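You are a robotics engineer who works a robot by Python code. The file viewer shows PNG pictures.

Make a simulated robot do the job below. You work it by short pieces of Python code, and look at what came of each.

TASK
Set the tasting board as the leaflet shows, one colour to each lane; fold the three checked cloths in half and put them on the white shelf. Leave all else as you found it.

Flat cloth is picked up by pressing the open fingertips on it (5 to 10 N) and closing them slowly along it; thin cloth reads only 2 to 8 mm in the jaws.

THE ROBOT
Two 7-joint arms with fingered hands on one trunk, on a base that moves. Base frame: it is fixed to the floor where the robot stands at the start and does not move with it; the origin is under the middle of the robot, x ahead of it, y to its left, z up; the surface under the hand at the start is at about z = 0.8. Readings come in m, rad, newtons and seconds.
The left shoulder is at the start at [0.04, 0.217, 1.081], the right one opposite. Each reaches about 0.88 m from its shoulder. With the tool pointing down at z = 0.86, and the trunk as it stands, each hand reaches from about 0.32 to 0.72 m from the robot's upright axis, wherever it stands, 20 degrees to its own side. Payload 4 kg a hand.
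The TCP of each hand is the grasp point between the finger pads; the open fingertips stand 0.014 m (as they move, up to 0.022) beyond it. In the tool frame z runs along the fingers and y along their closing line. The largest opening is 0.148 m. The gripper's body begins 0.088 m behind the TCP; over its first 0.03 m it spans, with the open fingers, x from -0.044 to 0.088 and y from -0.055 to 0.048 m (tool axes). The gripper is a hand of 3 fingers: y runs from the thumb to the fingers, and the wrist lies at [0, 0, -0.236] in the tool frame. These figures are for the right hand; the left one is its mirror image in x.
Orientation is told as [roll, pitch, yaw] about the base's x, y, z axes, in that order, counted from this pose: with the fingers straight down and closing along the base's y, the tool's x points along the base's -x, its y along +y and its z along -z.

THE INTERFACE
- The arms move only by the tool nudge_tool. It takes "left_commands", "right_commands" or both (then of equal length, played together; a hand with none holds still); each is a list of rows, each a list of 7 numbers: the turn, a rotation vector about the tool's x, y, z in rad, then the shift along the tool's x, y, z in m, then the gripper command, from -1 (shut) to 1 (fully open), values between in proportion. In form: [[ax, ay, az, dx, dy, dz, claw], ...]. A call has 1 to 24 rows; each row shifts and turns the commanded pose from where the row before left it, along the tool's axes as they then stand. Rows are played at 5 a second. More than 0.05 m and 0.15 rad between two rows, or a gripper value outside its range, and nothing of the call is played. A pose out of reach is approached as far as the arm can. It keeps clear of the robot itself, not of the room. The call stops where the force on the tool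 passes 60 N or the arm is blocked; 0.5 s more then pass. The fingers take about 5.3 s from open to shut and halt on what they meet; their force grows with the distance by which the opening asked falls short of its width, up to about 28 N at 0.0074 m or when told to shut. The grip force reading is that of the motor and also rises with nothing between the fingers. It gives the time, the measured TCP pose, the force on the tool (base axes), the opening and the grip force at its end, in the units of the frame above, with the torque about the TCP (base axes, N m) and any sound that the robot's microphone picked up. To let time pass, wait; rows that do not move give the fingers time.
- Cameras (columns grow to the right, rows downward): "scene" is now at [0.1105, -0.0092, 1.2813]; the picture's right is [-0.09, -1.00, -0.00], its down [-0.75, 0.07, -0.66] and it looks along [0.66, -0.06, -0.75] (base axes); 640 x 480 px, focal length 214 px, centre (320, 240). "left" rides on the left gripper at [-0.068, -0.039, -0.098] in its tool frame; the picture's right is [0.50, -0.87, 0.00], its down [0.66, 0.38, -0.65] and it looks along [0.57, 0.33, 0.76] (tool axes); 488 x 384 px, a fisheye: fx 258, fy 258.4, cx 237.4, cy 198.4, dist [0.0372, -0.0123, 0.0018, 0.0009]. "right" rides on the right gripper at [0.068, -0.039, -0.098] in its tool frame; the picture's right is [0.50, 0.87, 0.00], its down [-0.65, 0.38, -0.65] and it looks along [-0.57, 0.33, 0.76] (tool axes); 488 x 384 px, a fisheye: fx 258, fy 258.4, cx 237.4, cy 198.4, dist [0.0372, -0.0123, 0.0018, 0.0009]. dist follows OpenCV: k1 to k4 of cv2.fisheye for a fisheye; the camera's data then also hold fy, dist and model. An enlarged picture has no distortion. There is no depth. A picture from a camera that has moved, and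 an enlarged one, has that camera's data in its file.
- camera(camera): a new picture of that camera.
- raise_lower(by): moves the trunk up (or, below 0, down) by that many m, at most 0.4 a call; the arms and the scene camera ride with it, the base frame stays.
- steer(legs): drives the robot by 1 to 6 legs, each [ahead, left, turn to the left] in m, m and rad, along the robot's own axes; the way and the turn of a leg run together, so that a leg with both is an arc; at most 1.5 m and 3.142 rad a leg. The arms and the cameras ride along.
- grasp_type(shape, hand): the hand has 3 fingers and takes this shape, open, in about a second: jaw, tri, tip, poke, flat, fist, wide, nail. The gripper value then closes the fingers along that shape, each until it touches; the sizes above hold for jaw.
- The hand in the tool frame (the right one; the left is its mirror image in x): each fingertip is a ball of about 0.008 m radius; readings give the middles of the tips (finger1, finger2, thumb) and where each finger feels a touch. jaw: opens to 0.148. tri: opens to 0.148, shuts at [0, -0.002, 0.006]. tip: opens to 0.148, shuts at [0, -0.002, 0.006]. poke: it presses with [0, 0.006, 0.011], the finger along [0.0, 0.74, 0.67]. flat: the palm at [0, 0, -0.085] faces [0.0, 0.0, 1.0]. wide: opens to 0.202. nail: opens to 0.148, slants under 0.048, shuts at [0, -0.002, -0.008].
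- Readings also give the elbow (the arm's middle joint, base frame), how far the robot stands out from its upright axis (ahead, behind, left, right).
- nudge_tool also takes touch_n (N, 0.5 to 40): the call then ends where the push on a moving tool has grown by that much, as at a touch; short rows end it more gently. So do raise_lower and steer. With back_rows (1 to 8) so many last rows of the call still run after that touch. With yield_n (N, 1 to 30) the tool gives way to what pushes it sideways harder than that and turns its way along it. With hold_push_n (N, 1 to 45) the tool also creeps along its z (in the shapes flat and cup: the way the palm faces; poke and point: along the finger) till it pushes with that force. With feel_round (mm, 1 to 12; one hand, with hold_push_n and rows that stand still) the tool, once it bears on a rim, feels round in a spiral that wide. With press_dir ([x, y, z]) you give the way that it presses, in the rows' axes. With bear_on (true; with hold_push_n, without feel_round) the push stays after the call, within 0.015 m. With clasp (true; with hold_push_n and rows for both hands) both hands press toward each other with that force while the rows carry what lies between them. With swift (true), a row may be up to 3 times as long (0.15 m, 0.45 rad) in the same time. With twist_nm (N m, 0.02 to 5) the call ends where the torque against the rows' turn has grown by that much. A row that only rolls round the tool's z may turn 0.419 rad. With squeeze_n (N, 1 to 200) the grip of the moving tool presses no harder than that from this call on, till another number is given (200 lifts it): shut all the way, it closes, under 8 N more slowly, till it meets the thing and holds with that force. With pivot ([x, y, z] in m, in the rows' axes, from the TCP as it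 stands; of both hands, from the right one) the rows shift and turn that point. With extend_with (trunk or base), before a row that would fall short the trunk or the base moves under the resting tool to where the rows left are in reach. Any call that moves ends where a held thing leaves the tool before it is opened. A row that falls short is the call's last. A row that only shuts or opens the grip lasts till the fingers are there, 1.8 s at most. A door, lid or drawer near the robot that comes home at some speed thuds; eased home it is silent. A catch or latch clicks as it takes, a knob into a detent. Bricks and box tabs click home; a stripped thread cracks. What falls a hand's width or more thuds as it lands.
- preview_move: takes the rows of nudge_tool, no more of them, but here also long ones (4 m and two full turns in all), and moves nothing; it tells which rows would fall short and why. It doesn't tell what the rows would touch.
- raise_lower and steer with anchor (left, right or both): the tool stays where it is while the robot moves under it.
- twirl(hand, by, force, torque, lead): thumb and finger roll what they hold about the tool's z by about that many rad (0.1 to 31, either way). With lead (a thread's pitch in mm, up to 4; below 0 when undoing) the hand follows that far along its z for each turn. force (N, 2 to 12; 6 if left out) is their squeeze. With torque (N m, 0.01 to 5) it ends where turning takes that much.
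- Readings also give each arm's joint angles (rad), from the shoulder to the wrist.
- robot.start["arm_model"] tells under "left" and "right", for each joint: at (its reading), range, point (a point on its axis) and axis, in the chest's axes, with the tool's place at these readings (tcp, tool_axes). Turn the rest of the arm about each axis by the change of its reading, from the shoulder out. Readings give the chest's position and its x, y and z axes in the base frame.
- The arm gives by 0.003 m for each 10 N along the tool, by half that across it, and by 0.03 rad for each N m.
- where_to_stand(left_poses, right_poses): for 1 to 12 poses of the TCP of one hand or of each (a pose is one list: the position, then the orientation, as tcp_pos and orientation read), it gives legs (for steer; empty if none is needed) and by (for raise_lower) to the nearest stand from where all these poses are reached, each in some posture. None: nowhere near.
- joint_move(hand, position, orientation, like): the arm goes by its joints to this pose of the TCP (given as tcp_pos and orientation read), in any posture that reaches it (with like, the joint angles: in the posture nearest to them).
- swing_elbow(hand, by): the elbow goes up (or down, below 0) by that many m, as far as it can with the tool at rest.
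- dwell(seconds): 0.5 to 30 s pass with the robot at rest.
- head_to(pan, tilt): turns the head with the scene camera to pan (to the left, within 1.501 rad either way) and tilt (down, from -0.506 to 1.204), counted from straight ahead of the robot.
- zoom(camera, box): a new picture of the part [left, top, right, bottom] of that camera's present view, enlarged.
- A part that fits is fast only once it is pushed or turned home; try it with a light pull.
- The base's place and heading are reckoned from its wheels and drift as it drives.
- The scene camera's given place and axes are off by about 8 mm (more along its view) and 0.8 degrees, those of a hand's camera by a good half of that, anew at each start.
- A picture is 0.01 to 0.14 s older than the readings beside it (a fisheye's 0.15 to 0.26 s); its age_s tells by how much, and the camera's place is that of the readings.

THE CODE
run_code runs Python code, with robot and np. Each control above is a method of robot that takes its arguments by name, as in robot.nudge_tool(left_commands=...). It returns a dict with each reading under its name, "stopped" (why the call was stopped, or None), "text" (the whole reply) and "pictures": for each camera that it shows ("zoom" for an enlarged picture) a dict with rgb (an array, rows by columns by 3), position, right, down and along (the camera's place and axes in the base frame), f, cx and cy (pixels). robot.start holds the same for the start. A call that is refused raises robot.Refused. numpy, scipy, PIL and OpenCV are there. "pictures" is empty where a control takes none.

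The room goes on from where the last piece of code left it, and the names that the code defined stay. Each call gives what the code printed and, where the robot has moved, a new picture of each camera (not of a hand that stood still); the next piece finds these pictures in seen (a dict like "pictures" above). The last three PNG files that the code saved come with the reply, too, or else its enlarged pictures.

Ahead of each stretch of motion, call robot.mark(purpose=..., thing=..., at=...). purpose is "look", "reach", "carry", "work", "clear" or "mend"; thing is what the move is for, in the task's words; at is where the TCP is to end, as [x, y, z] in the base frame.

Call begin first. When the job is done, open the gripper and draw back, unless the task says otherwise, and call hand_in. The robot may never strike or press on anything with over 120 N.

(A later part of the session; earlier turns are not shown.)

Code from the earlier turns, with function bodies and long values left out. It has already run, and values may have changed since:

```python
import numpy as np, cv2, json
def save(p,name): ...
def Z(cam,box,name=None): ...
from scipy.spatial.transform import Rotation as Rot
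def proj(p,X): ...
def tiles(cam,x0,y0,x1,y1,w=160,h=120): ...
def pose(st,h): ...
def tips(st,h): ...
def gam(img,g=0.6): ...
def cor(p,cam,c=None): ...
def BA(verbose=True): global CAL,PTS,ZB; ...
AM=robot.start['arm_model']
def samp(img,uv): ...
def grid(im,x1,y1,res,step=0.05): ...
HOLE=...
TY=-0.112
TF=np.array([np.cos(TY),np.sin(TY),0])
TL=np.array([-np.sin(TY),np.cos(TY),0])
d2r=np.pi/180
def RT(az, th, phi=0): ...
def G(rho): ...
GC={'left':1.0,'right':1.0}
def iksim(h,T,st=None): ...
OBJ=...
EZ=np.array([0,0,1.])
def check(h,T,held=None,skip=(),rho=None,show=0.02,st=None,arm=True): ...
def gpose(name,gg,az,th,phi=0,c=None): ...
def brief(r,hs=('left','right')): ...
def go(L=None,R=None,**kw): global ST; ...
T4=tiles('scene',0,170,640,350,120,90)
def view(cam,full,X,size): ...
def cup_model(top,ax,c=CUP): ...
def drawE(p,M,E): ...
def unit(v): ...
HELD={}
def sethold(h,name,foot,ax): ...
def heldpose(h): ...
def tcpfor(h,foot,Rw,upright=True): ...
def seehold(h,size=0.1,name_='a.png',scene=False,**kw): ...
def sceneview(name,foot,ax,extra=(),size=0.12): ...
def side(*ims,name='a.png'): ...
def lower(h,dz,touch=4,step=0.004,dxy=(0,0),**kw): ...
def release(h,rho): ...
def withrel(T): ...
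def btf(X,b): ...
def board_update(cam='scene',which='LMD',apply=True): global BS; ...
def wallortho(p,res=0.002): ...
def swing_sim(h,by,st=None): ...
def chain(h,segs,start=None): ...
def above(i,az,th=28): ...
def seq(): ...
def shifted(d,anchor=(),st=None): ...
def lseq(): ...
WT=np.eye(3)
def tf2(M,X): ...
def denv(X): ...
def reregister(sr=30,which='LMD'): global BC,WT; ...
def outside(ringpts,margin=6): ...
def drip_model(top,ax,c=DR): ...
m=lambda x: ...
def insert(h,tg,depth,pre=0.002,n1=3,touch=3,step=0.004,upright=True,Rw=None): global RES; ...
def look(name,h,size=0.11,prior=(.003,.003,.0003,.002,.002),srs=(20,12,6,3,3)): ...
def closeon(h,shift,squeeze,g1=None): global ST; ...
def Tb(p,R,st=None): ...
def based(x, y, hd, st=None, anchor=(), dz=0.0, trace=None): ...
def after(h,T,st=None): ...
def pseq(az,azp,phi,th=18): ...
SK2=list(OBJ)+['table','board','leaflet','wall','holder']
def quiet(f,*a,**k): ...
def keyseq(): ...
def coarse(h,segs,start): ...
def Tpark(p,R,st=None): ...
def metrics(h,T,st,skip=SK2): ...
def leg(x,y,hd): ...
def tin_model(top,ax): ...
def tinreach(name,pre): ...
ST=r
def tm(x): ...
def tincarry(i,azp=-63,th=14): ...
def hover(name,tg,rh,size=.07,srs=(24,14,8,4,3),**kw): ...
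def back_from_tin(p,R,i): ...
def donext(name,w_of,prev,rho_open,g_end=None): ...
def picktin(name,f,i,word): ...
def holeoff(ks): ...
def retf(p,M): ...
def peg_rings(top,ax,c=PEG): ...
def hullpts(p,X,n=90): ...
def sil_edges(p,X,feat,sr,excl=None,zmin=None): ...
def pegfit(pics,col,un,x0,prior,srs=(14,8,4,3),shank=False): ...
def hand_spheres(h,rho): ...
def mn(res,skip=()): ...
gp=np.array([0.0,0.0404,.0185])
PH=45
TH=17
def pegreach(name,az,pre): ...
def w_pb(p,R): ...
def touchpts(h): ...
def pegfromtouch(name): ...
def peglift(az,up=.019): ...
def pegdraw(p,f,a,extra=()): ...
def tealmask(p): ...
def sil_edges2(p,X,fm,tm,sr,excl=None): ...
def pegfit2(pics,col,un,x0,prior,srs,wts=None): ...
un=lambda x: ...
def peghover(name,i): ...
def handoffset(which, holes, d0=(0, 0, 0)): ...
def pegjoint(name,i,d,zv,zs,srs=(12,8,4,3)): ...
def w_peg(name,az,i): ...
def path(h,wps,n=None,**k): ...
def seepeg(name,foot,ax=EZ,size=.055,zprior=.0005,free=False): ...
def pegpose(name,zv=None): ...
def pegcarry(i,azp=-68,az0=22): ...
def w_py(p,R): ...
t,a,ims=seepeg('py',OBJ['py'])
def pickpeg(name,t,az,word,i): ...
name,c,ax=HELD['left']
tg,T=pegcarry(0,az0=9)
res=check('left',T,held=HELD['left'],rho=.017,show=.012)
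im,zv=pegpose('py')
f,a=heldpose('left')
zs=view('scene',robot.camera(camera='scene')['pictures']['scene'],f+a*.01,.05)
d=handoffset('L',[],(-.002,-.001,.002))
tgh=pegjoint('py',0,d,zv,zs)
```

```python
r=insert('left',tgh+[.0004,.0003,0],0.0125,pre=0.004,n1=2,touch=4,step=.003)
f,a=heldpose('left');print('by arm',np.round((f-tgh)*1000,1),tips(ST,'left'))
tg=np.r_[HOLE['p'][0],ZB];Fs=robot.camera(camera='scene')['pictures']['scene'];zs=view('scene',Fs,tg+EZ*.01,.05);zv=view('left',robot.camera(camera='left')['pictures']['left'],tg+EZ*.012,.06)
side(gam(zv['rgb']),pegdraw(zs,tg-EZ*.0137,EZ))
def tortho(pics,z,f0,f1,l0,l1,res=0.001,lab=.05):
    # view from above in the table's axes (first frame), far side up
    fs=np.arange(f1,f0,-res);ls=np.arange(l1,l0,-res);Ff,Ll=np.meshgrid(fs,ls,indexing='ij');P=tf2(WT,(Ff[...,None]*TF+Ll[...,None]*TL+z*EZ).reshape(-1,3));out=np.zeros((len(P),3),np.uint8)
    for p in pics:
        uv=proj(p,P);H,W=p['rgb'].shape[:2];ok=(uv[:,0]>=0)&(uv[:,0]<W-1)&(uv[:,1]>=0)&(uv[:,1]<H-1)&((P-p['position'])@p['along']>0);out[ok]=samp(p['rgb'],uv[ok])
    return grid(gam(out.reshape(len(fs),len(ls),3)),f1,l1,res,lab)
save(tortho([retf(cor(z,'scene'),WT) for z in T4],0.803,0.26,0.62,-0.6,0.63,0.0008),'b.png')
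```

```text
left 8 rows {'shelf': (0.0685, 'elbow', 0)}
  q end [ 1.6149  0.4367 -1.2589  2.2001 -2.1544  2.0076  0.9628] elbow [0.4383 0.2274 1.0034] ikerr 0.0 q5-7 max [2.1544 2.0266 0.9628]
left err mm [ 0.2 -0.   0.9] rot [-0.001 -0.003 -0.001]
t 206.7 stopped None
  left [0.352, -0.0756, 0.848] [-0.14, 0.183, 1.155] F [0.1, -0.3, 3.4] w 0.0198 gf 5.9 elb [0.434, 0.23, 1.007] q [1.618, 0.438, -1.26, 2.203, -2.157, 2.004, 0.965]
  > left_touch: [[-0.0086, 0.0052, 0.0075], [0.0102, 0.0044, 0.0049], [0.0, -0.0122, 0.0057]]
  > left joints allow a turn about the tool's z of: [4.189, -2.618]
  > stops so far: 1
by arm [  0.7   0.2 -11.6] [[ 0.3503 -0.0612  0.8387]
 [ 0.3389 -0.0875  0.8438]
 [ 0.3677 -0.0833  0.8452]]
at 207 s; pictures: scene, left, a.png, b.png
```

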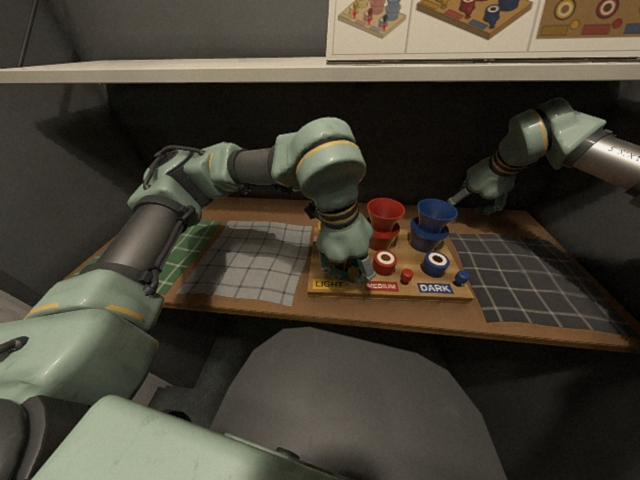

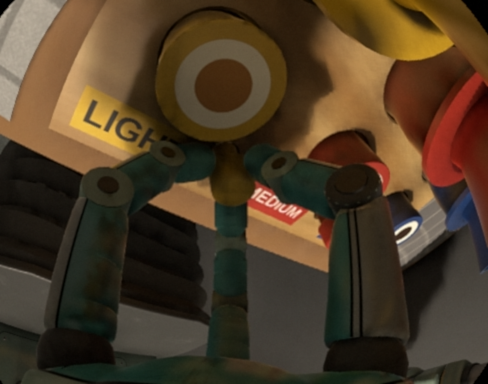

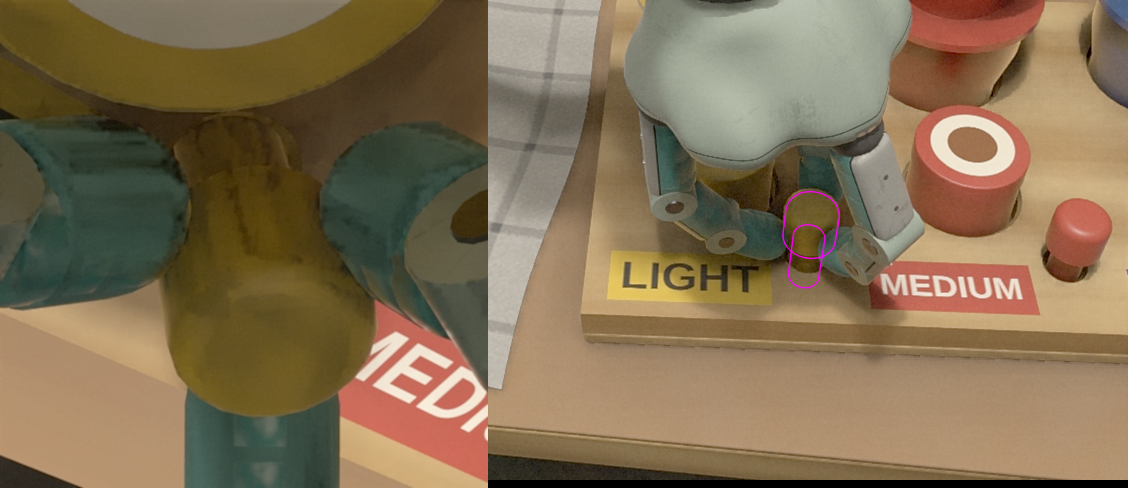

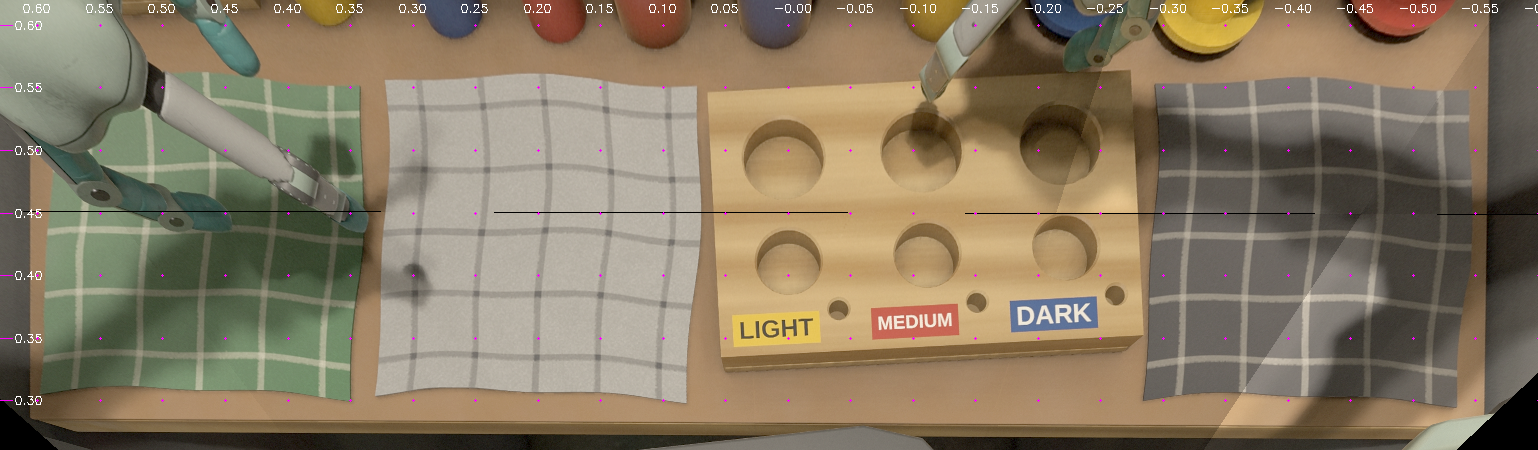

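```python
OBJ['py']=np.r_[HOLE['p'][0],0.8093]
def TW(F,L,z): return tf2(WT,F*TF+L*TL+z*EZ)
def WTi(X):
    Y=tf2(np.linalg.inv(WT),X);return np.stack([Y@TF,Y@TL,Y[...,2]],-1)
def yaw0(): return (TY+np.arctan2(WT[1,0],WT[0,0]))
def RC(h,th=0,az=0,roll=0): return RT(az+yaw0()/d2r,th,(60 if h=='right' else -60)+roll-az)   # camera on the far side, whatever the lean's direction
def basepose(F,L,hd): X=TW(F,L,0);return X[0],X[1],hd+yaw0()
def foldseq(h,L,F1=0.53,F0=0.325,the=30,az=0):
    return [[(TW(F1,L,.85),RC(h)),(TW(F1,L,.815),RC(h))],[(TW(F1-.015,L,.845),RC(h,8,az)),(TW(.43,L,.885),RC(h,20,az)),(TW(F0+.01,L,.85),RC(h,the,az)),(TW(F0,L,.828),RC(h,the,az))],[(TW(.36,L,.87),RC(h,15,az)),(TW(.42,L,.82),RC(h))],[(TW(.39,L,.90),RC(h,15)),(TW(.37,L,.96),RC(h,25))]]
def full(h,T,st,skip=('table',)):
    sim=iksim(h,T,st);lim=np.array(AM[h]['range']);Q=np.array([s[0] for s in sim]);mg=np.minimum(Q-lim[:,0],lim[:,1]-Q).min(0)
    res=quiet(check,h,T,st=st,rho=.02);j=int(np.argmin(mg));low=sorted([(v[0],k,v[1]) for k,v in res.items() if k not in skip])[:3]
    return 'j%d %.2f q4 %.2f-%.2f err %.3f %s'%(j+1,mg[j],Q[:,3].min(),Q[:,3].max(),max(s[2] for s in sim),low)
def settle(h,st,pose_):
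    return after(h,coarse(h,[[pose_]],(*pose(st,h),0)),st)
p,R=pose(ST,'left');s0=after('left',path('left',[(p+EZ*.045,R,G(.03))]))
for (F,L,hd) in [(-0.07,0.10,0.15),(-0.08,0.12,0.1),(-0.09,0.12,0.2),(-0.07,0.14,0.05),(-0.09,0.16,0.1)]:
    s_=based(*basepose(F,L,hd),s0,['right']);print((F,L,hd))
    for h,Lh in (('left',.283),('right',.12)):
        sq=foldseq(h,Lh);s2=settle(h,s_,sq[0][0]);print('   ',h,full(h,coarse(h,[sq[0][1:]]+sq[1:],sq[0][0]+(0,)),s2))
```

```text
(-0.07, 0.1, 0.15)
    left j4 0.02 q4 0.95-2.49 err 0.000 [(0.0016, 'shelf', 'wrist'), (0.0263, 'lwall', 'elbow'), (0.0505, 'wall', 'cam')]
    right j4 0.14 q4 1.11-2.37 err 0.000 [(0.0016, 'shelf', 'wrist'), (0.0178, 'board', 'f0'), (0.023, 'dy', 'f0')]
(-0.08, 0.12, 0.1)
    left j4 0.03 q4 0.94-2.48 err 0.000 [(0.0016, 'shelf', 'wrist'), (0.0143, 'lwall', 'elbow'), (0.0505, 'wall', 'cam')]
    right j4 0.15 q4 1.01-2.36 err 0.000 [(0.0016, 'shelf', 'wrist'), (0.0178, 'board', 'f0'), (0.023, 'dy', 'f0')]
(-0.09, 0.12, 0.2)
    left j4 0.15 q4 0.59-2.37 err 0.000 [(0.0016, 'shelf', 'wrist'), (0.0426, 'lwall', 'elbow'), (0.0505, 'wall', 'cam')]
    right j4 0.10 q4 1.10-2.41 err 0.000 [(0.0016, 'shelf', 'wrist'), (0.0178, 'board', 'f0'), (0.023, 'dy', 'f0')]
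(-0.07, 0.14, 0.05)
    left j4 0.00 q4 1.09-2.51 err 0.010 [(-0.0032, 'lwall', 'elbow'), (0.0016, 'shelf', 'wrist'), (0.0505, 'wall', 'cam')]
    right j4 0.11 q4 1.05-2.40 err 0.000 [(0.0016, 'shelf', 'wrist'), (0.0178, 'board', 'f0'), (0.023, 'dy', 'f0')]
(-0.09, 0.16, 0.1)
    left j4 0.11 q4 0.80-2.41 err 0.000 [(0.0016, 'shelf', 'wrist'), (0.007, 'lwall', 'elbow'), (0.0505, 'wall', 'cam')]
    right j4 0.08 q4 1.04-2.43 err 0.000 [(0.0016, 'shelf', 'wrist'), (0.0178, 'board', 'f0'), (0.023, 'dy', 'f0')]
at 207 s; pictures: none, as the robot has not moved
```

```python
print(OBJ.keys(),HELD,GC,SK2)
r=robot.camera(camera='scene');S=r['pictures']['scene']
from PIL import Image
Image.fromarray(gam(S['rgb'])).resize((1280,960),Image.LANCZOS).save('s.png')
```

```text
dict_keys(['cy', 'cb', 'cr', 'db', 'dy', 'dr', 'tr', 'tb', 'ty', 'py', 'pr', 'pb']) {'left': ('py', array([-0.0068,  0.003 ,  0.0368]), array([ 0.1829, -0.1338, -0.974 ]))} {'left': -1.0, 'right': -0.1351351351351351} ['cy', 'cb', 'cr', 'db', 'dy', 'dr', 'tr', 'tb', 'ty', 'py', 'pr', 'pb', 'table', 'board', 'leaflet', 'wall', 'holder']
at 207 s; pictures: s.png
```

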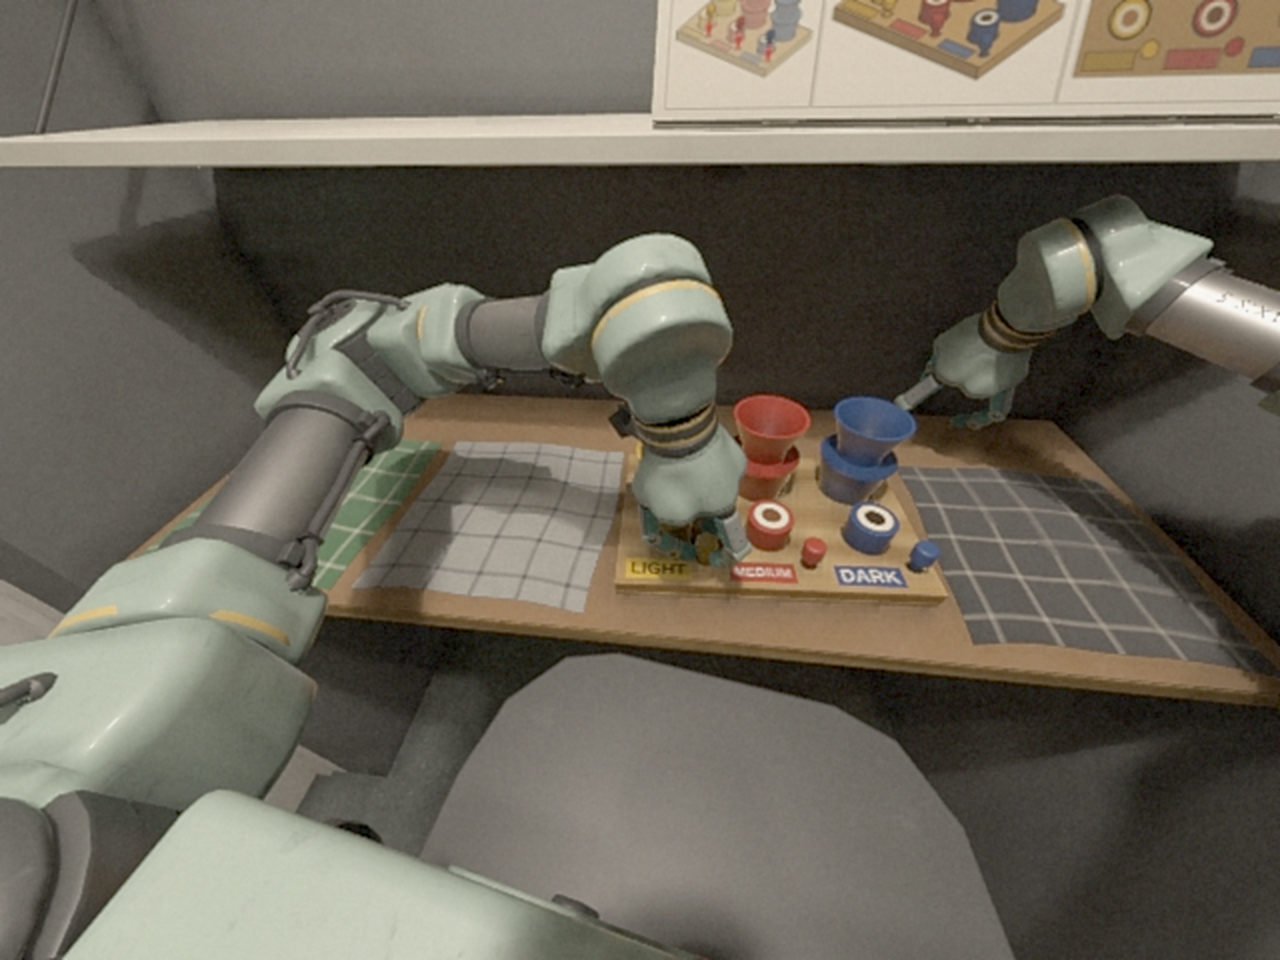

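```python
print(AM['left']['range'],AM['right']['range'])
print(yaw0(), WT)
```

```text
[[-1.15192, 2.96706], [-0.40143, 2.56563], [-2.56563, 2.56563], [0.03491, 2.51327], [-2.86234, 2.86234], [-2.86234, 2.86234], [-3.00197, 3.00197]] [[-1.15192, 2.96706], [-0.40143, 2.56563], [-2.56563, 2.56563], [0.03491, 2.51327], [-2.86234, 2.86234], [-2.86234, 2.86234], [-3.00197, 3.00197]]
-0.11183846654982556 [[ 1.     -0.0002 -0.0004]
 [ 0.0002  1.     -0.0008]
 [ 0.      0.      1.    ]]
at 207 s; pictures: none, as the robot has not moved
```

```python
p,R=pose(ST,'left')
print(WTi(p),WTi(pose(ST,'right')[0]))
TL1=[(p,R,-1.0),(p,R,G(.025))]+path('left',[(p+[0,0,.03],R),(p+[-.004,.004,.058],R)],start=(p,R,G(.025)),v=.025)[1:]
check('left',TL1,skip=('py',))
s1=after('left',TL1)
tr=[];s2=based(*basepose(-.09,.12,.2),st=s1,anchor=('right',),trace=tr)
for s in tr:
    for h in ('left','right'):
        P=(*pose(s,h),G(.03));print(h,np.round(WTi(P[0]),3),full(h,[P,P],s))
print('leg',leg(*basepose(-.09,.12,.2)))
```

```text
[ 0.3586 -0.035   0.848 ] [ 0.6203 -0.3404  0.8602]
left 6 rows {'shelf': (0.0434, 'elbow', 6), 'board': (0.0035, 'f0', 1), 'ty': (0.0101, 'f2', 0)}
  q end [ 1.7337  0.4282 -1.1888  2.1407 -2.0464  2.0758  0.9161] elbow [0.4325 0.2267 1.046 ] ikerr 0.0 q5-7 max [2.1538 2.0758 0.962 ]
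left [0.346 0.001 0.906] j4 0.37 q4 2.14-2.14 err 0.000 [(0.0379, 'dy', 'f2'), (0.0403, 'ty', 'f2'), (0.0455, 'py', 'f1')]
right [ 0.62 -0.34  0.86] j5 0.59 q4 1.37-1.37 err 0.000 [(0.0232, 'shelf', 'wrist'), (0.0251, 'wall', 'f2'), (0.0392, 'leaflet', 'wrist')]
left [0.338 0.034 0.906] j4 0.37 q4 2.14-2.14 err 0.000 [(0.0455, 'ty', 'f2'), (0.0491, 'dy', 'f2'), (0.0626, 'board', 'f0')]
right [ 0.62 -0.34  0.86] j5 0.60 q4 1.35-1.35 err 0.000 [(0.0232, 'shelf', 'wrist'), (0.0251, 'wall', 'f2'), (0.0392, 'leaflet', 'wrist')]
left [0.328 0.067 0.906] j4 0.37 q4 2.14-2.14 err 0.000 [(0.0645, 'ty', 'f2'), (0.0692, 'board', 'f1'), (0.0709, 'dy', 'f2')]
right [ 0.62 -0.34  0.86] j5 0.61 q4 1.33-1.33 err 0.000 [(0.0232, 'shelf', 'wrist'), (0.0251, 'wall', 'f2'), (0.0392, 'leaflet', 'wrist')]
left [0.318 0.1   0.906] j4 0.37 q4 2.14-2.14 err 0.000 [(0.0767, 'board', 'f1'), (0.0921, 'ty', 'f2'), (0.0991, 'dy', 'f2')]
right [ 0.62 -0.34  0.86] j5 0.63 q4 1.30-1.30 err 0.000 [(0.0232, 'shelf', 'wrist'), (0.0251, 'wall', 'f2'), (0.0392, 'leaflet', 'wrist')]
left [0.307 0.133 0.906] j4 0.37 q4 2.14-2.14 err 0.000 [(0.0952, 'board', 'f1'), (0.1078, 'lwall', 'elbow'), (0.1235, 'ty', 'f2')]
right [ 0.62 -0.34  0.86] j5 0.64 q4 1.27-1.27 err 0.000 [(0.0232, 'shelf', 'wrist'), (0.0251, 'wall', 'f2'), (0.0392, 'leaflet', 'wrist')]
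left [0.296 0.165 0.906] j4 0.37 q4 2.14-2.14 err 0.000 [(0.077, 'lwall', 'elbow'), (0.1202, 'board', 'f1'), (0.1454, 'shelf', 'wrist')]
right [ 0.62 -0.34  0.86] j5 0.65 q4 1.23-1.23 err 0.000 [(0.0232, 'shelf', 'wrist'), (0.0251, 'wall', 'f2'), (0.0392, 'leaflet', 'wrist')]
left [0.283 0.198 0.906] j4 0.37 q4 2.14-2.14 err 0.000 [(0.0524, 'lwall', 'elbow'), (0.1487, 'board', 'f1'), (0.1596, 'shelf', 'wrist')]
right [ 0.62 -0.34  0.86] j5 0.66 q4 1.19-1.19 err 0.000 [(0.0232, 'shelf', 'wrist'), (0.0251, 'wall', 'f2'), (0.0392, 'leaflet', 'wrist')]
left [0.27  0.23  0.906] j4 0.37 q4 2.14-2.14 err 0.000 [(0.0386, 'lwall', 'elbow'), (0.1743, 'shelf', 'wrist'), (0.1773, 'board', 'f1')]
right [ 0.62 -0.34  0.86] j5 0.67 q4 1.14-1.14 err 0.000 [(0.0232, 'shelf', 'wrist'), (0.0251, 'wall', 'f2'), (0.0392, 'leaflet', 'wrist')]
leg [-0.06490225996811588, 0.13317856599935218, 0.3511615334501745]
at 207 s; pictures: none, as the robot has not moved
```

```python
robot.mark(purpose='clear',thing='yellow peg',at=[float(x) for x in TL1[-1][0]])
r=go(L=TL1);HELD.pop('left')
```

```text
left err mm [-0.1  0.3 -1.3] rot [ 0. -0. -0.]
t 209.1 stopped None
  left [0.3479, -0.0713, 0.9047] [-0.14, 0.183, 1.155] F [0.1, -0.3, -0.1] w 0.0346 gf 0.0 elb [0.428, 0.229, 1.049] q [1.735, 0.431, -1.192, 2.147, -2.046, 2.068, 0.923]
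  > left joints allow a turn about the tool's z of: [4.014, -2.618]
  > stops so far: 1
at 209 s; pictures: scene, left
```

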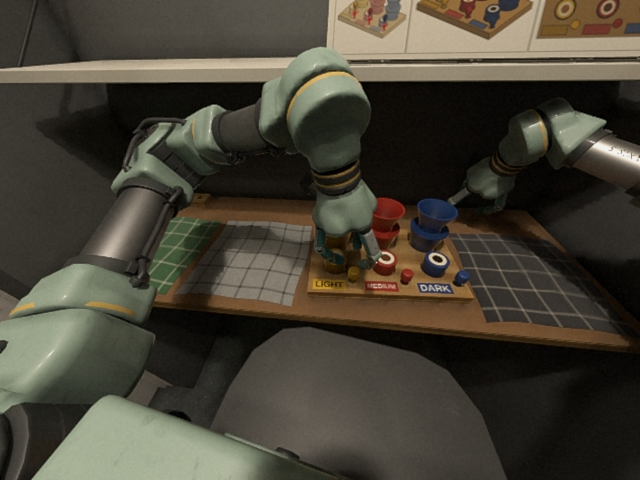

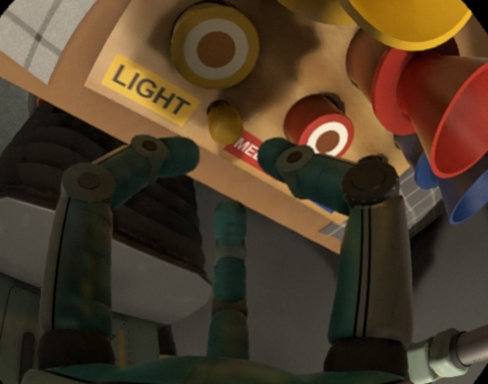

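```python
tg=basepose(-.09,.12,.2);s2=based(*tg,anchor=('right',))
robot.mark(purpose='reach',thing='white checked cloth',at=[float(x) for x in TW(.53,.283,.815)])
r=robot.steer(legs=[leg(*tg)],anchor='right');ST=r;brief(r);print(r['robot x, y, heading'],tg)
r=robot.head_to(pan=-0.12,tilt=0.7);ST=r;print(r['head pan, tilt'])
```

```text
t 212.7 stopped None
  left [0.2954, 0.1942, 0.9045] [-0.138, 0.182, 1.504] F [0.3, 0.2, 0.0] w 0.0346 gf 0.0 elb [0.268, 0.505, 1.048] q [1.733, 0.433, -1.192, 2.145, -2.046, 2.068, 0.92]
  right [0.5778, -0.4123, 0.8591] [-0.483, 0.005, 1.363] F [0.2, 1.2, -0.2] w 0.0644 gf 0.0 elb [0.193, -0.383, 1.015] q [1.747, 1.129, -1.534, 1.134, -2.201, 1.569, -0.155]
  > stops so far: 1
[-0.0824, 0.123, 0.096] (np.float64(-0.0764548395146868), np.float64(0.12852679657002936), np.float64(0.08816153345017445))
[-0.12, 0.7]
at 214 s; pictures: scene, right, left
```

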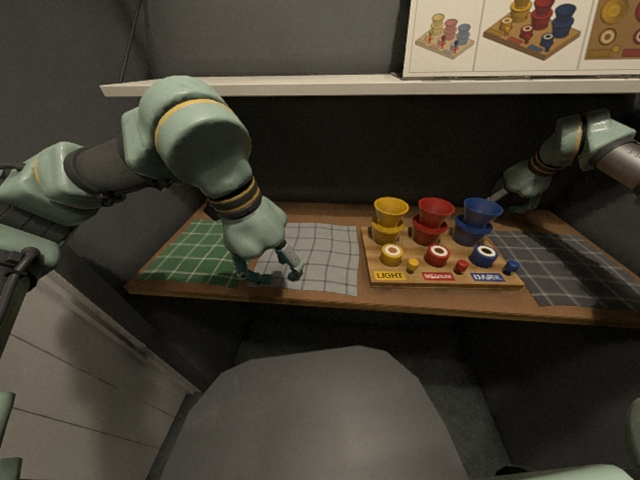

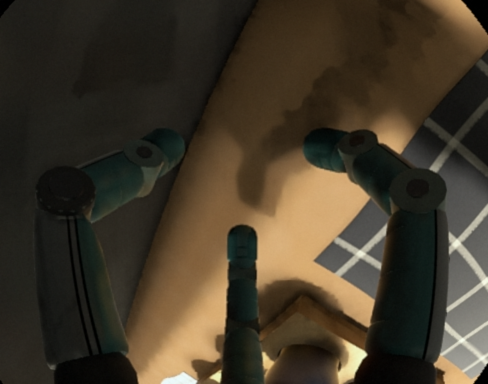

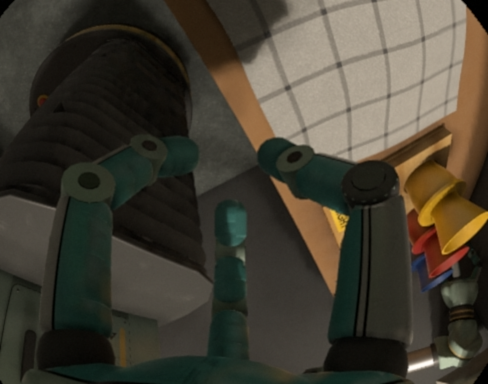

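```python
reregister()
print(WT,yaw0())
zb=Z('scene',[355,185,535,300],'b.png')
ps=[cor(p,'scene') for p in tiles('scene',130,200,380,310,w=130,h=98)]
im=tortho(ps,0.802,0.26,0.66,0.0,0.62,res=0.0008)
lc=cor(robot.camera(camera='left')['pictures']['left'],'left')
im2=tortho([lc],0.802,0.26,0.66,0.0,0.62,res=0.0008)
save(im,'o1.png');save(im2,'o2.png')
```

```text
drift mm/mrad [ 0.3 -2.2 -0.2] 5 pts rms 0.21
drift mm/mrad [-0.   0.2 -0.8] 12 pts rms 0.35
[[ 1.      0.0009 -0.    ]
 [-0.0009  1.     -0.0024]
 [ 0.      0.      1.    ]] -0.11286446801683298
at 214 s; pictures: b.png, o1.png, o2.png
```

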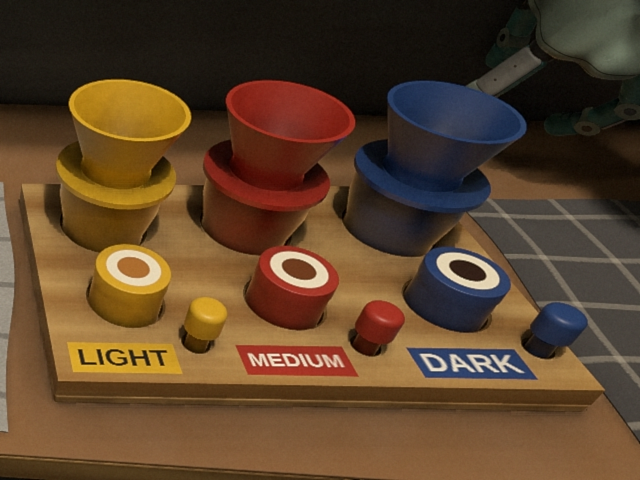

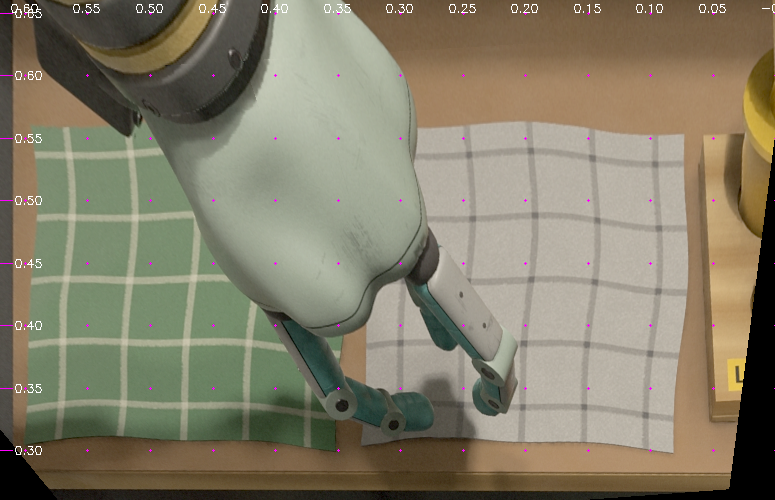

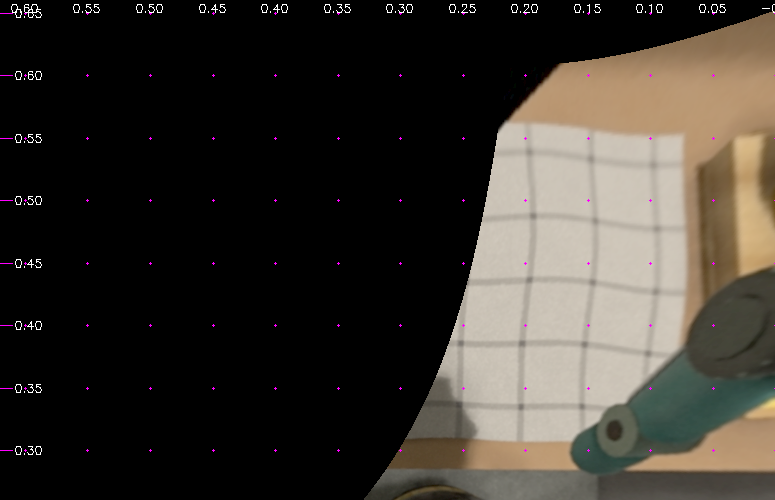

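```python
Sc=cor(S,'scene')
im3=tortho([Sc],0.802,0.26,0.66,0.0,0.62,res=0.0008)
save(im3,'o3.png')
z=Z('scene',[300,270,380,300],'e.png')
print(ST['trunk travel left (down, up)'],WTi(np.array([*ST['robot x, y, heading'][:2],0])),ST['robot x, y, heading'][2]-yaw0())
print({k:np.round(WTi(np.array(v)),3) for k,v in OBJ.items()})
```

```text
[-0.151, 0.354] [-0.0959  0.1152  0.    ] 0.20886446801683298
{'cy': array([0.473, 0.004, 0.809]), 'cb': array([ 0.483, -0.206,  0.809]), 'cr': array([ 0.478, -0.101,  0.809]), 'db': array([ 0.483, -0.206,  0.862]), 'dy': array([0.473, 0.004, 0.862]), 'dr': array([ 0.478, -0.101,  0.862]), 'tr': array([ 0.4  , -0.105,  0.809]), 'tb': array([ 0.405, -0.21 ,  0.809]), 'ty': array([0.395, 0.   , 0.809]), 'py': array([ 0.359, -0.037,  0.809]), 'pr': array([ 0.364, -0.143,  0.809]), 'pb': array([ 0.369, -0.248,  0.809])}
at 214 s; pictures: o3.png, e.png
```

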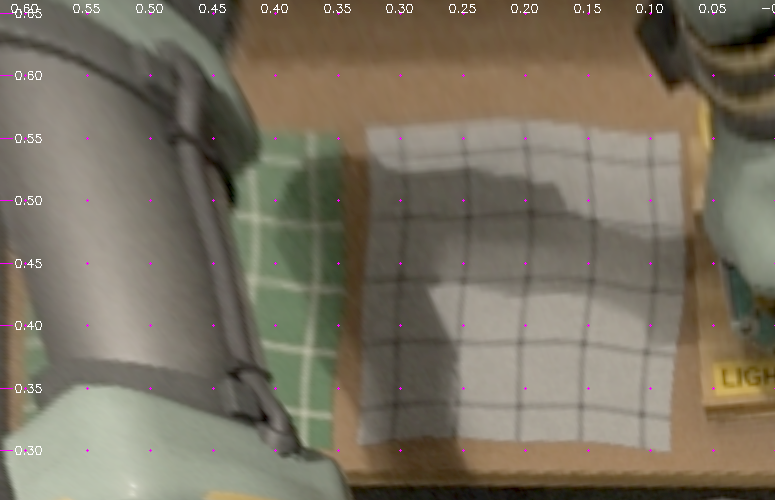

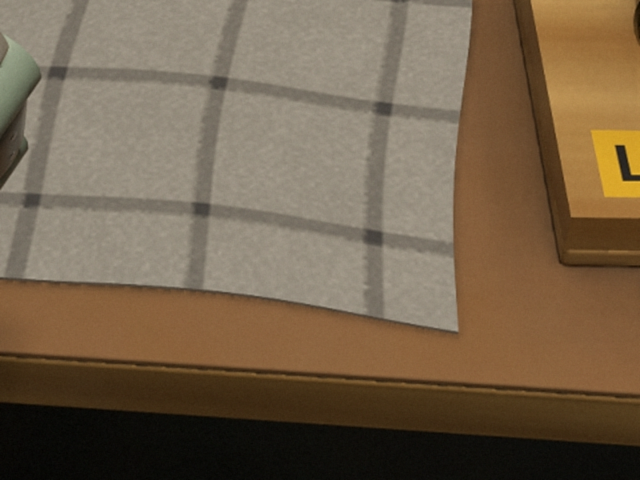

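```python
def RP(h,th=0,lean=5,yaw=0):
    # thumb toward the other hand; th: wrist leans toward the robot; lean: wrist leans outward
    m=1 if h=='right' else -1;Y=Rot.from_euler('z',yaw0()).as_matrix()
    return Y@Rot.from_euler('y',-th*d2r).as_matrix()@Rot.from_euler('x',m*lean*d2r).as_matrix()@RT(0,0,90*m+yaw)
def pairpose(h,F,L,z,R,rho):
    # TCP such that the middle between the two finger tips is at (F,L,z)
    return TW(F,L,z)-R@np.array([0,rho*.5,.006])
RHO=.032
gR=pairpose('right',.429,.101,.822,RP('right'),RHO);gL=pairpose('left',.434,.299,.822,RP('left'),RHO)
print(WTi(gR),WTi(gL))
yz=yaw0()/d2r
wR=[(TW(.57,-.325,.915),RT(-5,42,15)),(TW(.50,-.25,.975),RT(0,45,30)),(TW(.47,-.06,.985),RT(0,38,55)),(TW(.44,.09,.955),RT(yz,22,80),G(RHO)),(gR+[0,.006,.06],RP('right',6)),(gR,RP('right'))]
TR=path('right',wR,v=.036,w=.13);n=len(TR)-1
wL=[(TW(.30,.27,.90),RT(yz,5,20)),(TW(.39,.29,.875),RT(yz,3,-65),G(RHO)),(gL+[0,0,.025],RP('left')),(gL,RP('left'))]
TLs=path('left',wL,v=.036,w=.13);print(n,len(TLs)-1)
check('right',TR,show=.035);check('left',TLs,show=.035)
print(metrics('right',TR,ST));print(metrics('left',TLs,ST))
```

```text
[0.429  0.1164 0.8294] [0.434  0.2836 0.8294]
23 21
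right 23 rows {'shelf': (0.0045, 'cam', 13), 'wall': (0.0178, 'f2', 0), 'table': (0.0125, 'f0', 23), 'board': (0.0251, 'f0', 23), 'leaflet': (0.0205, 'cam', 13), 'cy': (0.0321, 'f0', 23), 'db': (0.0075, 'f1', 7), 'dy': (0.0209, 'f1', 15), 'dr': (0.0195, 'f1', 11)}
  q end [ 1.7343  0.5231 -1.5364  1.693  -2.024   1.9277 -0.8089] elbow [ 0.3275 -0.2106  1.0324] ikerr 0.0 q5-7 max [2.3626 2.0626 0.8089]
left 21 rows {'shelf': (0.0076, 'wrist', 18), 'table': (0.0125, 'f0', 21)}
  q end [ 1.7937  0.3218 -1.6683  1.4017 -1.8791  1.8321 -1.2841] elbow [0.2861 0.4649 1.0551] ikerr 0.0 q5-7 max [2.0897 2.1894 1.3074]
margins [0.91 0.91 1.02 0.42 0.5  0.8  2.19] q4 1.13-2.09 err 0.000 shelf 0.029 lwall 0.511 rwall 0.092
margins [1.08 0.72 0.9  0.37 0.77 0.67 1.69] q4 1.38-2.14 err 0.000 shelf 0.036 lwall 0.039 rwall 0.846
at 214 s; pictures: none, as the robot has not moved
```

```python
wR=[(TW(.53,-.345,.905),RT(-5,36,12)),(TW(.44,-.28,.96),RT(0,33,30)),(TW(.385,-.09,.965),RT(0,24,58)),(TW(.385,.085,.93),RT(yz,14,82),G(RHO)),(TW(.415,.124,.865),RP('right',7)),(gR,RP('right'))]
TR=path('right',wR,v=.04,w=.13);n=len(TR)-1
wL=[(TW(.30,.26,.90),RT(yz,8,20)),(TW(.37,.285,.88),RT(yz,10,-65),G(RHO)),(TW(.42,.285,.855),RP('left',6)),(gL,RP('left'))]
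TLs=path('left',wL,n=n,v=.04,w=.13);print(n,len(TLs)-1)
check('right',TR,show=.035);check('left',TLs,show=.035)
print(metrics('right',TR,ST));print(metrics('left',TLs,ST))
def hh(TL_,TR_,st=None):
    # least distance between the two hands and forearms
    a=iksim('left',TL_,st);b=iksim('right',TR_,st);out=[]
    for (pl,Rl,gl),(pr,Rr,gr),sa,sb in zip(TL_,TR_,a,b):
        XX=[]
        for h,p,R,g,s in (('left',pl,Rl,gl,sa),('right',pr,Rr,gr,sb)):
            S_,nm=hand_spheres(h,(g+1)/2*.074+.008);F=np.linspace(s[1][3],s[1][5],8)[:-1]
            XX.append((np.vstack([p+S_[:,:3]@R.T,F]),np.r_[S_[:,3],.07,.058,.05,.045,.04,.04,.045],nm+['elbow']+['fore']*6))
        D=np.linalg.norm(XX[0][0][:,None]-XX[1][0][None],axis=2)-XX[0][1][:,None]-XX[1][1][None];i,j=np.unravel_index(D.argmin(),D.shape);out.append((round(float(D.min()),3),XX[0][2][i],XX[1][2][j],len(out)))
    return min(out)
print(hh(TLs,TR))
s=after('left',TLs,after('right',TR))
# lift and laying
def both(s,wl,wr,**k):
    a=path('left',wl,start=(*pose(s,'left'),-1),**k);b=path('right',wr,start=(*pose(s,'right'),-1),**k);n=max(len(a),len(b))-1
    return path('left',wl,n=n,start=(*pose(s,'left'),-1),**k),path('right',wr,n=n,start=(*pose(s,'right'),-1),**k)
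def seq(s,pts,Lc,half=.095,**k):
    return both(s,[(TW(F,(Lc if Lx is None else Lx)+half,z),RP('left',th,ln)) for F,Lx,z,th,ln in pts],[(TW(F,(Lc if Lx is None else Lx)-half,z),RP('right',th,ln)) for F,Lx,z,th,ln in pts],**k)
a,b=seq(s,[(.42,None,.86,8,5),(.385,None,.92,22,3),(.35,None,.96,35,0)],.2)
print('lift',full('left',a,s),full('right',b,s),hh(a,b,s))
s=after('left',a,after('right',b,s))
for dz in (.25,.3,.345):
    s3=based(*s['robot x, y, heading'],st=s,dz=dz)
    for Lc in (.2,.31,.42):
        a,b=seq(s3,[(.45,(.2+Lc)/2,1.31,45,0),(.64,None,1.30,55,0),(.60,None,1.23,55,0),(.52,None,1.19,55,0)],Lc)
        print(dz,Lc,'L',metrics('left',a,s3),'\n        R',metrics('right',b,s3))
```

```text
21 21
right 21 rows {'shelf': (0.0133, 'wrist', 2), 'wall': (0.0178, 'f2', 0), 'table': (0.0125, 'f0', 21), 'board': (0.0251, 'f0', 21), 'leaflet': (0.0299, 'wrist', 2), 'cy': (0.0321, 'f0', 21), 'dy': (0.0264, 'f0', 21)}
  q end [ 1.6993  0.5212 -1.4835  1.693  -2.0781  1.9829 -0.8313] elbow [ 0.3292 -0.2099  1.0226] ikerr 0.0 q5-7 max [2.2712 2.2139 0.8313]
left 21 rows {'shelf': (0.0293, 'wrist', 20), 'table': (0.0125, 'f0', 21)}
  q end [ 1.8038  0.3208 -1.6857  1.4017 -1.8592  1.8156 -1.2797] elbow [0.2855 0.4645 1.0581] ikerr 0.0 q5-7 max [2.1229 2.1727 1.2797]
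margins [0.9  0.92 1.03 0.32 0.59 0.65 2.17] q4 1.13-2.19 err 0.000 shelf 0.037 lwall 0.510 rwall 0.084
margins [1.06 0.72 0.88 0.37 0.74 0.69 1.72] q4 1.40-2.14 err 0.000 shelf 0.054 lwall 0.039 rwall 0.837
(0.028, 'f2', 'f2', 19)
lift j4 0.32 q4 1.40-2.20 err 0.000 [(0.0304, 'shelf', 'wrist'), (0.045, 'lwall', 'elbow'), (0.1578, 'holder', 'f0')] j4 0.25 q4 1.69-2.26 err 0.000 [(0.0245, 'dy', 'f0'), (0.0288, 'board', 'f0'), (0.0318, 'cy', 'f0')] (0.054, 'f2', 'f2', 0)
0.25 0.2 L margins [0.79 0.61 0.9  0.32 0.2  1.08 1.88] q4 1.12-2.20 err 0.000 shelf 0.163 lwall 0.043 rwall 0.856 
        R margins [0.72 0.83 0.83 0.25 0.03 0.65 2.12] q4 1.42-2.26 err 0.000 shelf 0.152 lwall 0.505 rwall 0.339
0.25 0.31 L margins [0.79 0.8  0.96 0.32 0.3  1.08 1.69] q4 1.11-2.20 err 0.000 shelf 0.164 lwall 0.040 rwall 0.872 
        R margins [0.73 0.53 0.82 0.25 0.07 0.65 2.13] q4 1.12-2.26 err 0.000 shelf 0.155 lwall 0.395 rwall 0.356
0.25 0.42 L margins [0.8  0.9  1.   0.32 0.49 1.08 1.4 ] q4 0.94-2.20 err 0.000 shelf 0.165 lwall 0.011 rwall 0.872 
        R margins [0.74 0.08 0.81 0.25 0.14 0.65 1.97] q4 0.41-2.26 err 0.000 shelf 0.158 lwall 0.279 rwall 0.356
0.3 0.2 L margins [0.86 0.65 0.86 0.32 0.08 1.08 1.99] q4 1.23-2.20 err 0.000 shelf 0.166 lwall 0.036 rwall 0.858 
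        R margins [0.81 0.86 0.67 0.25 0.   0.65 2.22] q4 1.51-2.26 err 0.007 shelf 0.160 lwall 0.506 rwall 0.339
0.3 0.31 L margins [0.86 0.84 0.94 0.32 0.18 1.08 1.81] q4 1.22-2.20 err 0.000 shelf 0.166 lwall 0.034 rwall 0.872 
        R margins [0.82 0.56 0.75 0.25 0.   0.65 2.24] q4 1.23-2.26 err 0.001 shelf 0.160 lwall 0.396 rwall 0.356
0.3 0.42 L margins [0.86 0.96 0.98 0.32 0.4  1.08 1.52] q4 1.06-2.20 err 0.000 shelf 0.168 lwall 0.008 rwall 0.872 
        R margins [0.82 0.18 0.77 0.25 0.06 0.65 2.14] q4 0.67-2.26 err 0.000 shelf 0.160 lwall 0.283 rwall 0.356
0.345 0.2 L margins [0.87 0.67 0.8  0.32 0.   1.08 2.08] q4 1.30-2.20 err 0.006 shelf 0.167 lwall 0.033 rwall 0.859 
        R margins [0.87 0.84 0.48 0.25 0.   0.65 2.31] q4 1.57-2.26 err 0.013 shelf 0.165 lwall 0.506 rwall 0.339
0.345 0.31 L margins [0.87 0.86 0.92 0.32 0.08 1.08 1.9 ] q4 1.29-2.20 err 0.000 shelf 0.169 lwall 0.031 rwall 0.872 
        R margins [0.87 0.58 0.63 0.25 0.   0.65 2.33] q4 1.30-2.26 err 0.004 shelf 0.163 lwall 0.397 rwall 0.356
0.345 0.42 L margins [0.87 0.97 0.96 0.32 0.31 1.08 1.61] q4 1.14-2.20 err 0.000 shelf 0.171 lwall 0.006 rwall 0.872 
        R margins [0.87 0.22 0.73 0.25 0.   0.65 2.24] q4 0.79-2.26 err 0.000 shelf 0.162 lwall 0.285 rwall 0.356
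at 214 s; pictures: none, as the robot has not moved
```

```python
wR[0]=(TW(.525,-.345,.897),RT(-5,36,12))
TR=path('right',wR,v=.04,w=.13);n=len(TR)-1
TLs=path('left',wL,n=n,v=.04,w=.13)
check('right',TR,show=.03)
robot.mark(purpose='reach',thing='white checked cloth',at=[float(x) for x in gR])
r=go(L=TLs,R=TR)
for h in ('left','right'): print(h,np.round(WTi(tips(ST,h)),4))
```

```text
right 21 rows {'shelf': (0.0177, 'wrist', 2), 'wall': (0.0178, 'f2', 0), 'table': (0.0125, 'f0', 21), 'board': (0.0251, 'f0', 21), 'dy': (0.0264, 'f0', 21)}
  q end [ 1.6921  0.5206 -1.4725  1.693  -2.0896  1.9945 -0.8363] elbow [ 0.3295 -0.2097  1.0205] ikerr 0.0 q5-7 max [2.274  2.2255 0.8363]
left err mm [ 0.3  0.6 -0.2] rot [ 0.002 -0.     0.003]
right err mm [-0.5  1.   0.3] rot [-0.002 -0.003  0.001]
t 218.7 stopped None
  left [0.4634, 0.2311, 0.8292] [-0.085, 0.0, -0.11] F [0.3, -0.3, 0.5] w 0.0464 gf 0.0 elb [0.281, 0.465, 1.064] q [1.815, 0.319, -1.7, 1.407, -1.845, 1.799, -1.269]
  right [0.4388, 0.066, 0.8297] [-0.086, 0.003, 3.03] F [-0.5, 0.1, -0.7] w 0.0482 gf 0.0 elb [0.325, -0.21, 1.028] q [1.703, 0.524, -1.489, 1.705, -2.079, 1.974, -0.82]
  > left joints allow a turn about the tool's z of: [1.745, -4.712]
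  > right joints allow a turn about the tool's z of: [4.363, -2.269]
  > stops so far: 1
left [[0.4615 0.2999 0.822 ]
 [0.4065 0.2998 0.8222]
 [0.4344 0.2518 0.8258]]
right [[0.456  0.104  0.822 ]
 [0.4001 0.1023 0.8227]
 [0.4284 0.1501 0.8264]]
at 219 s; pictures: scene, right, left
```

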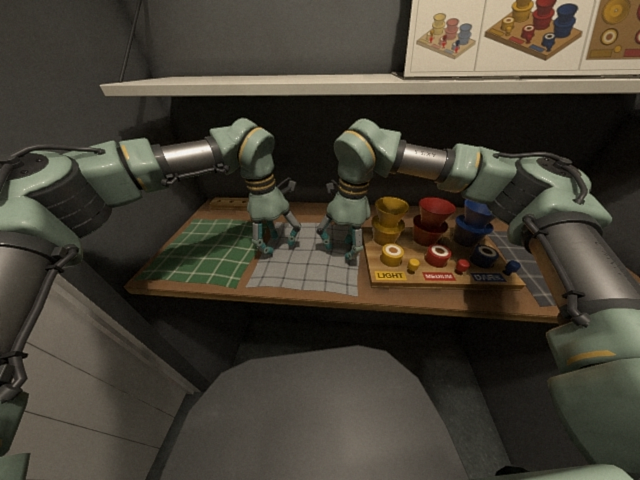

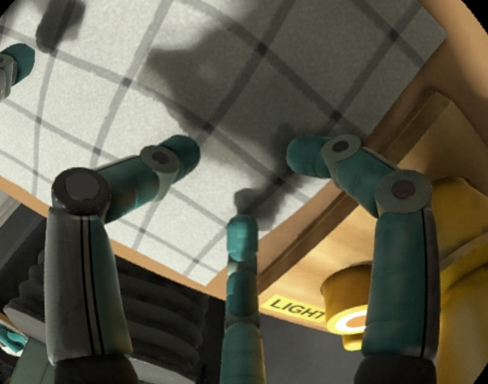

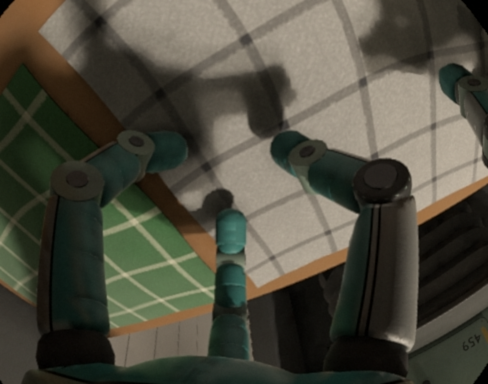

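```python
import cv2
def marks(im,f1,l1,res,pts,col=(255,0,0)):
    im=im.copy()
    for F,L in pts: cv2.circle(im,(int(round((l1-L)/res)),int(round((f1-F)/res))),4,col,1)
    return im
def handtop(h,z,f0,f1,l0,l1,res=.0006):
    pc=cor(robot.camera(camera=h)['pictures'][h],h)
    return marks(tortho([pc],z,f0,f1,l0,l1,res=res),f1,l1,res,WTi(tips(ST,h))[:,:2])
side(handtop('left',.802,.28,.58,.17,.38),handtop('right',.802,.28,.58,.03,.24),name='o.png')
```

```text
at 219 s; pictures: o.png
```

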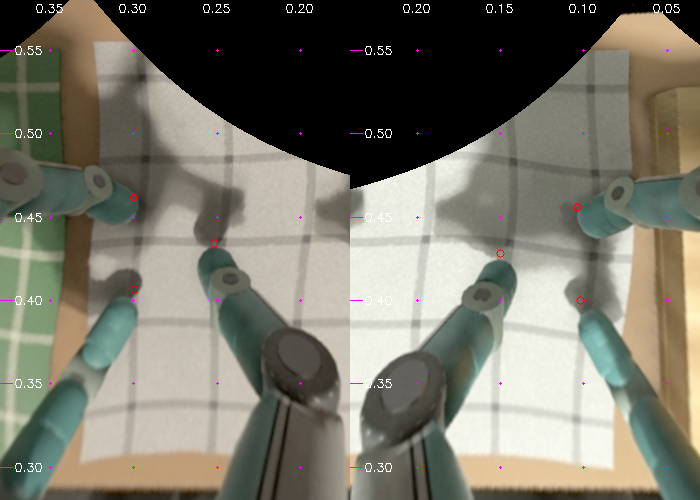

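```python
def down(h,dz,n):
    p,R=pose(ST,h);return [(p,R,GC[h])]+[(p-[0,0,dz],R,GC[h])]*n
robot.mark(purpose='reach',thing='white checked cloth',at=[float(x) for x in gR-[0,0,.012]])
r=go(L=down('left',.008,5),R=down('right',.008,5),hold_push_n=7,squeeze_n=200)
for h in ('left','right'): print(h,np.round(WTi(tips(ST,h)),4),ST.get(h+'_touch'),ST[h+'_fingertips'],ST[h+'_wrist_torque'])
```

```text
left err mm [-0.4 -0.2 -4.1] rot [ 0.003 -0.003  0.002]
right err mm [-0.3 -0.1 -4.4] rot [-0.003 -0.006 -0.   ]
t 220.3 stopped None
  left [0.463, 0.2309, 0.8171] [-0.082, -0.003, -0.108] F [-0.2, 0.5, 8.6] w 0.0472 gf 0.1 elb [0.283, 0.465, 1.056] q [1.794, 0.319, -1.705, 1.414, -1.857, 1.778, -1.251]
  right [0.4385, 0.0659, 0.8173] [-0.084, 0.009, 3.03] F [0.1, -0.9, 8.3] w 0.0482 gf 0.1 elb [0.326, -0.21, 1.02] q [1.681, 0.525, -1.496, 1.714, -2.093, 1.953, -0.806]
  > left_mean force: [0.19, 0.56, 6.24]
  > right_mean force: [-0.04, -0.98, 6.41]
  > right_touch: [-, [-0.0236, 0.0191, 0.0148], -]
  > left joints allow a turn about the tool's z of: [1.745, -4.712]
  > right joints allow a turn about the tool's z of: [4.189, -2.269]
  > stops so far: 1
left [[0.4612 0.2998 0.8101]
 [0.4062 0.2995 0.8101]
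 [0.4341 0.2516 0.8136]] None [[-0.0274, 0.0162, 0.0058], [0.0276, 0.0162, 0.0056], [-0.0001, -0.032, 0.0061]] [0.19, 0.06, 0.0]
right [[0.4559 0.1014 0.8103]
 [0.4018 0.1022 0.8099]
 [0.4281 0.15   0.8139]] [None, [-0.0236, 0.0191, 0.0148], None] [[0.0278, 0.0164, 0.0059], [-0.0263, 0.0156, 0.0059], [0.0001, -0.0323, 0.0061]] [-0.11, -0.11, 0.01]
at 220 s; pictures: scene, right, left
```

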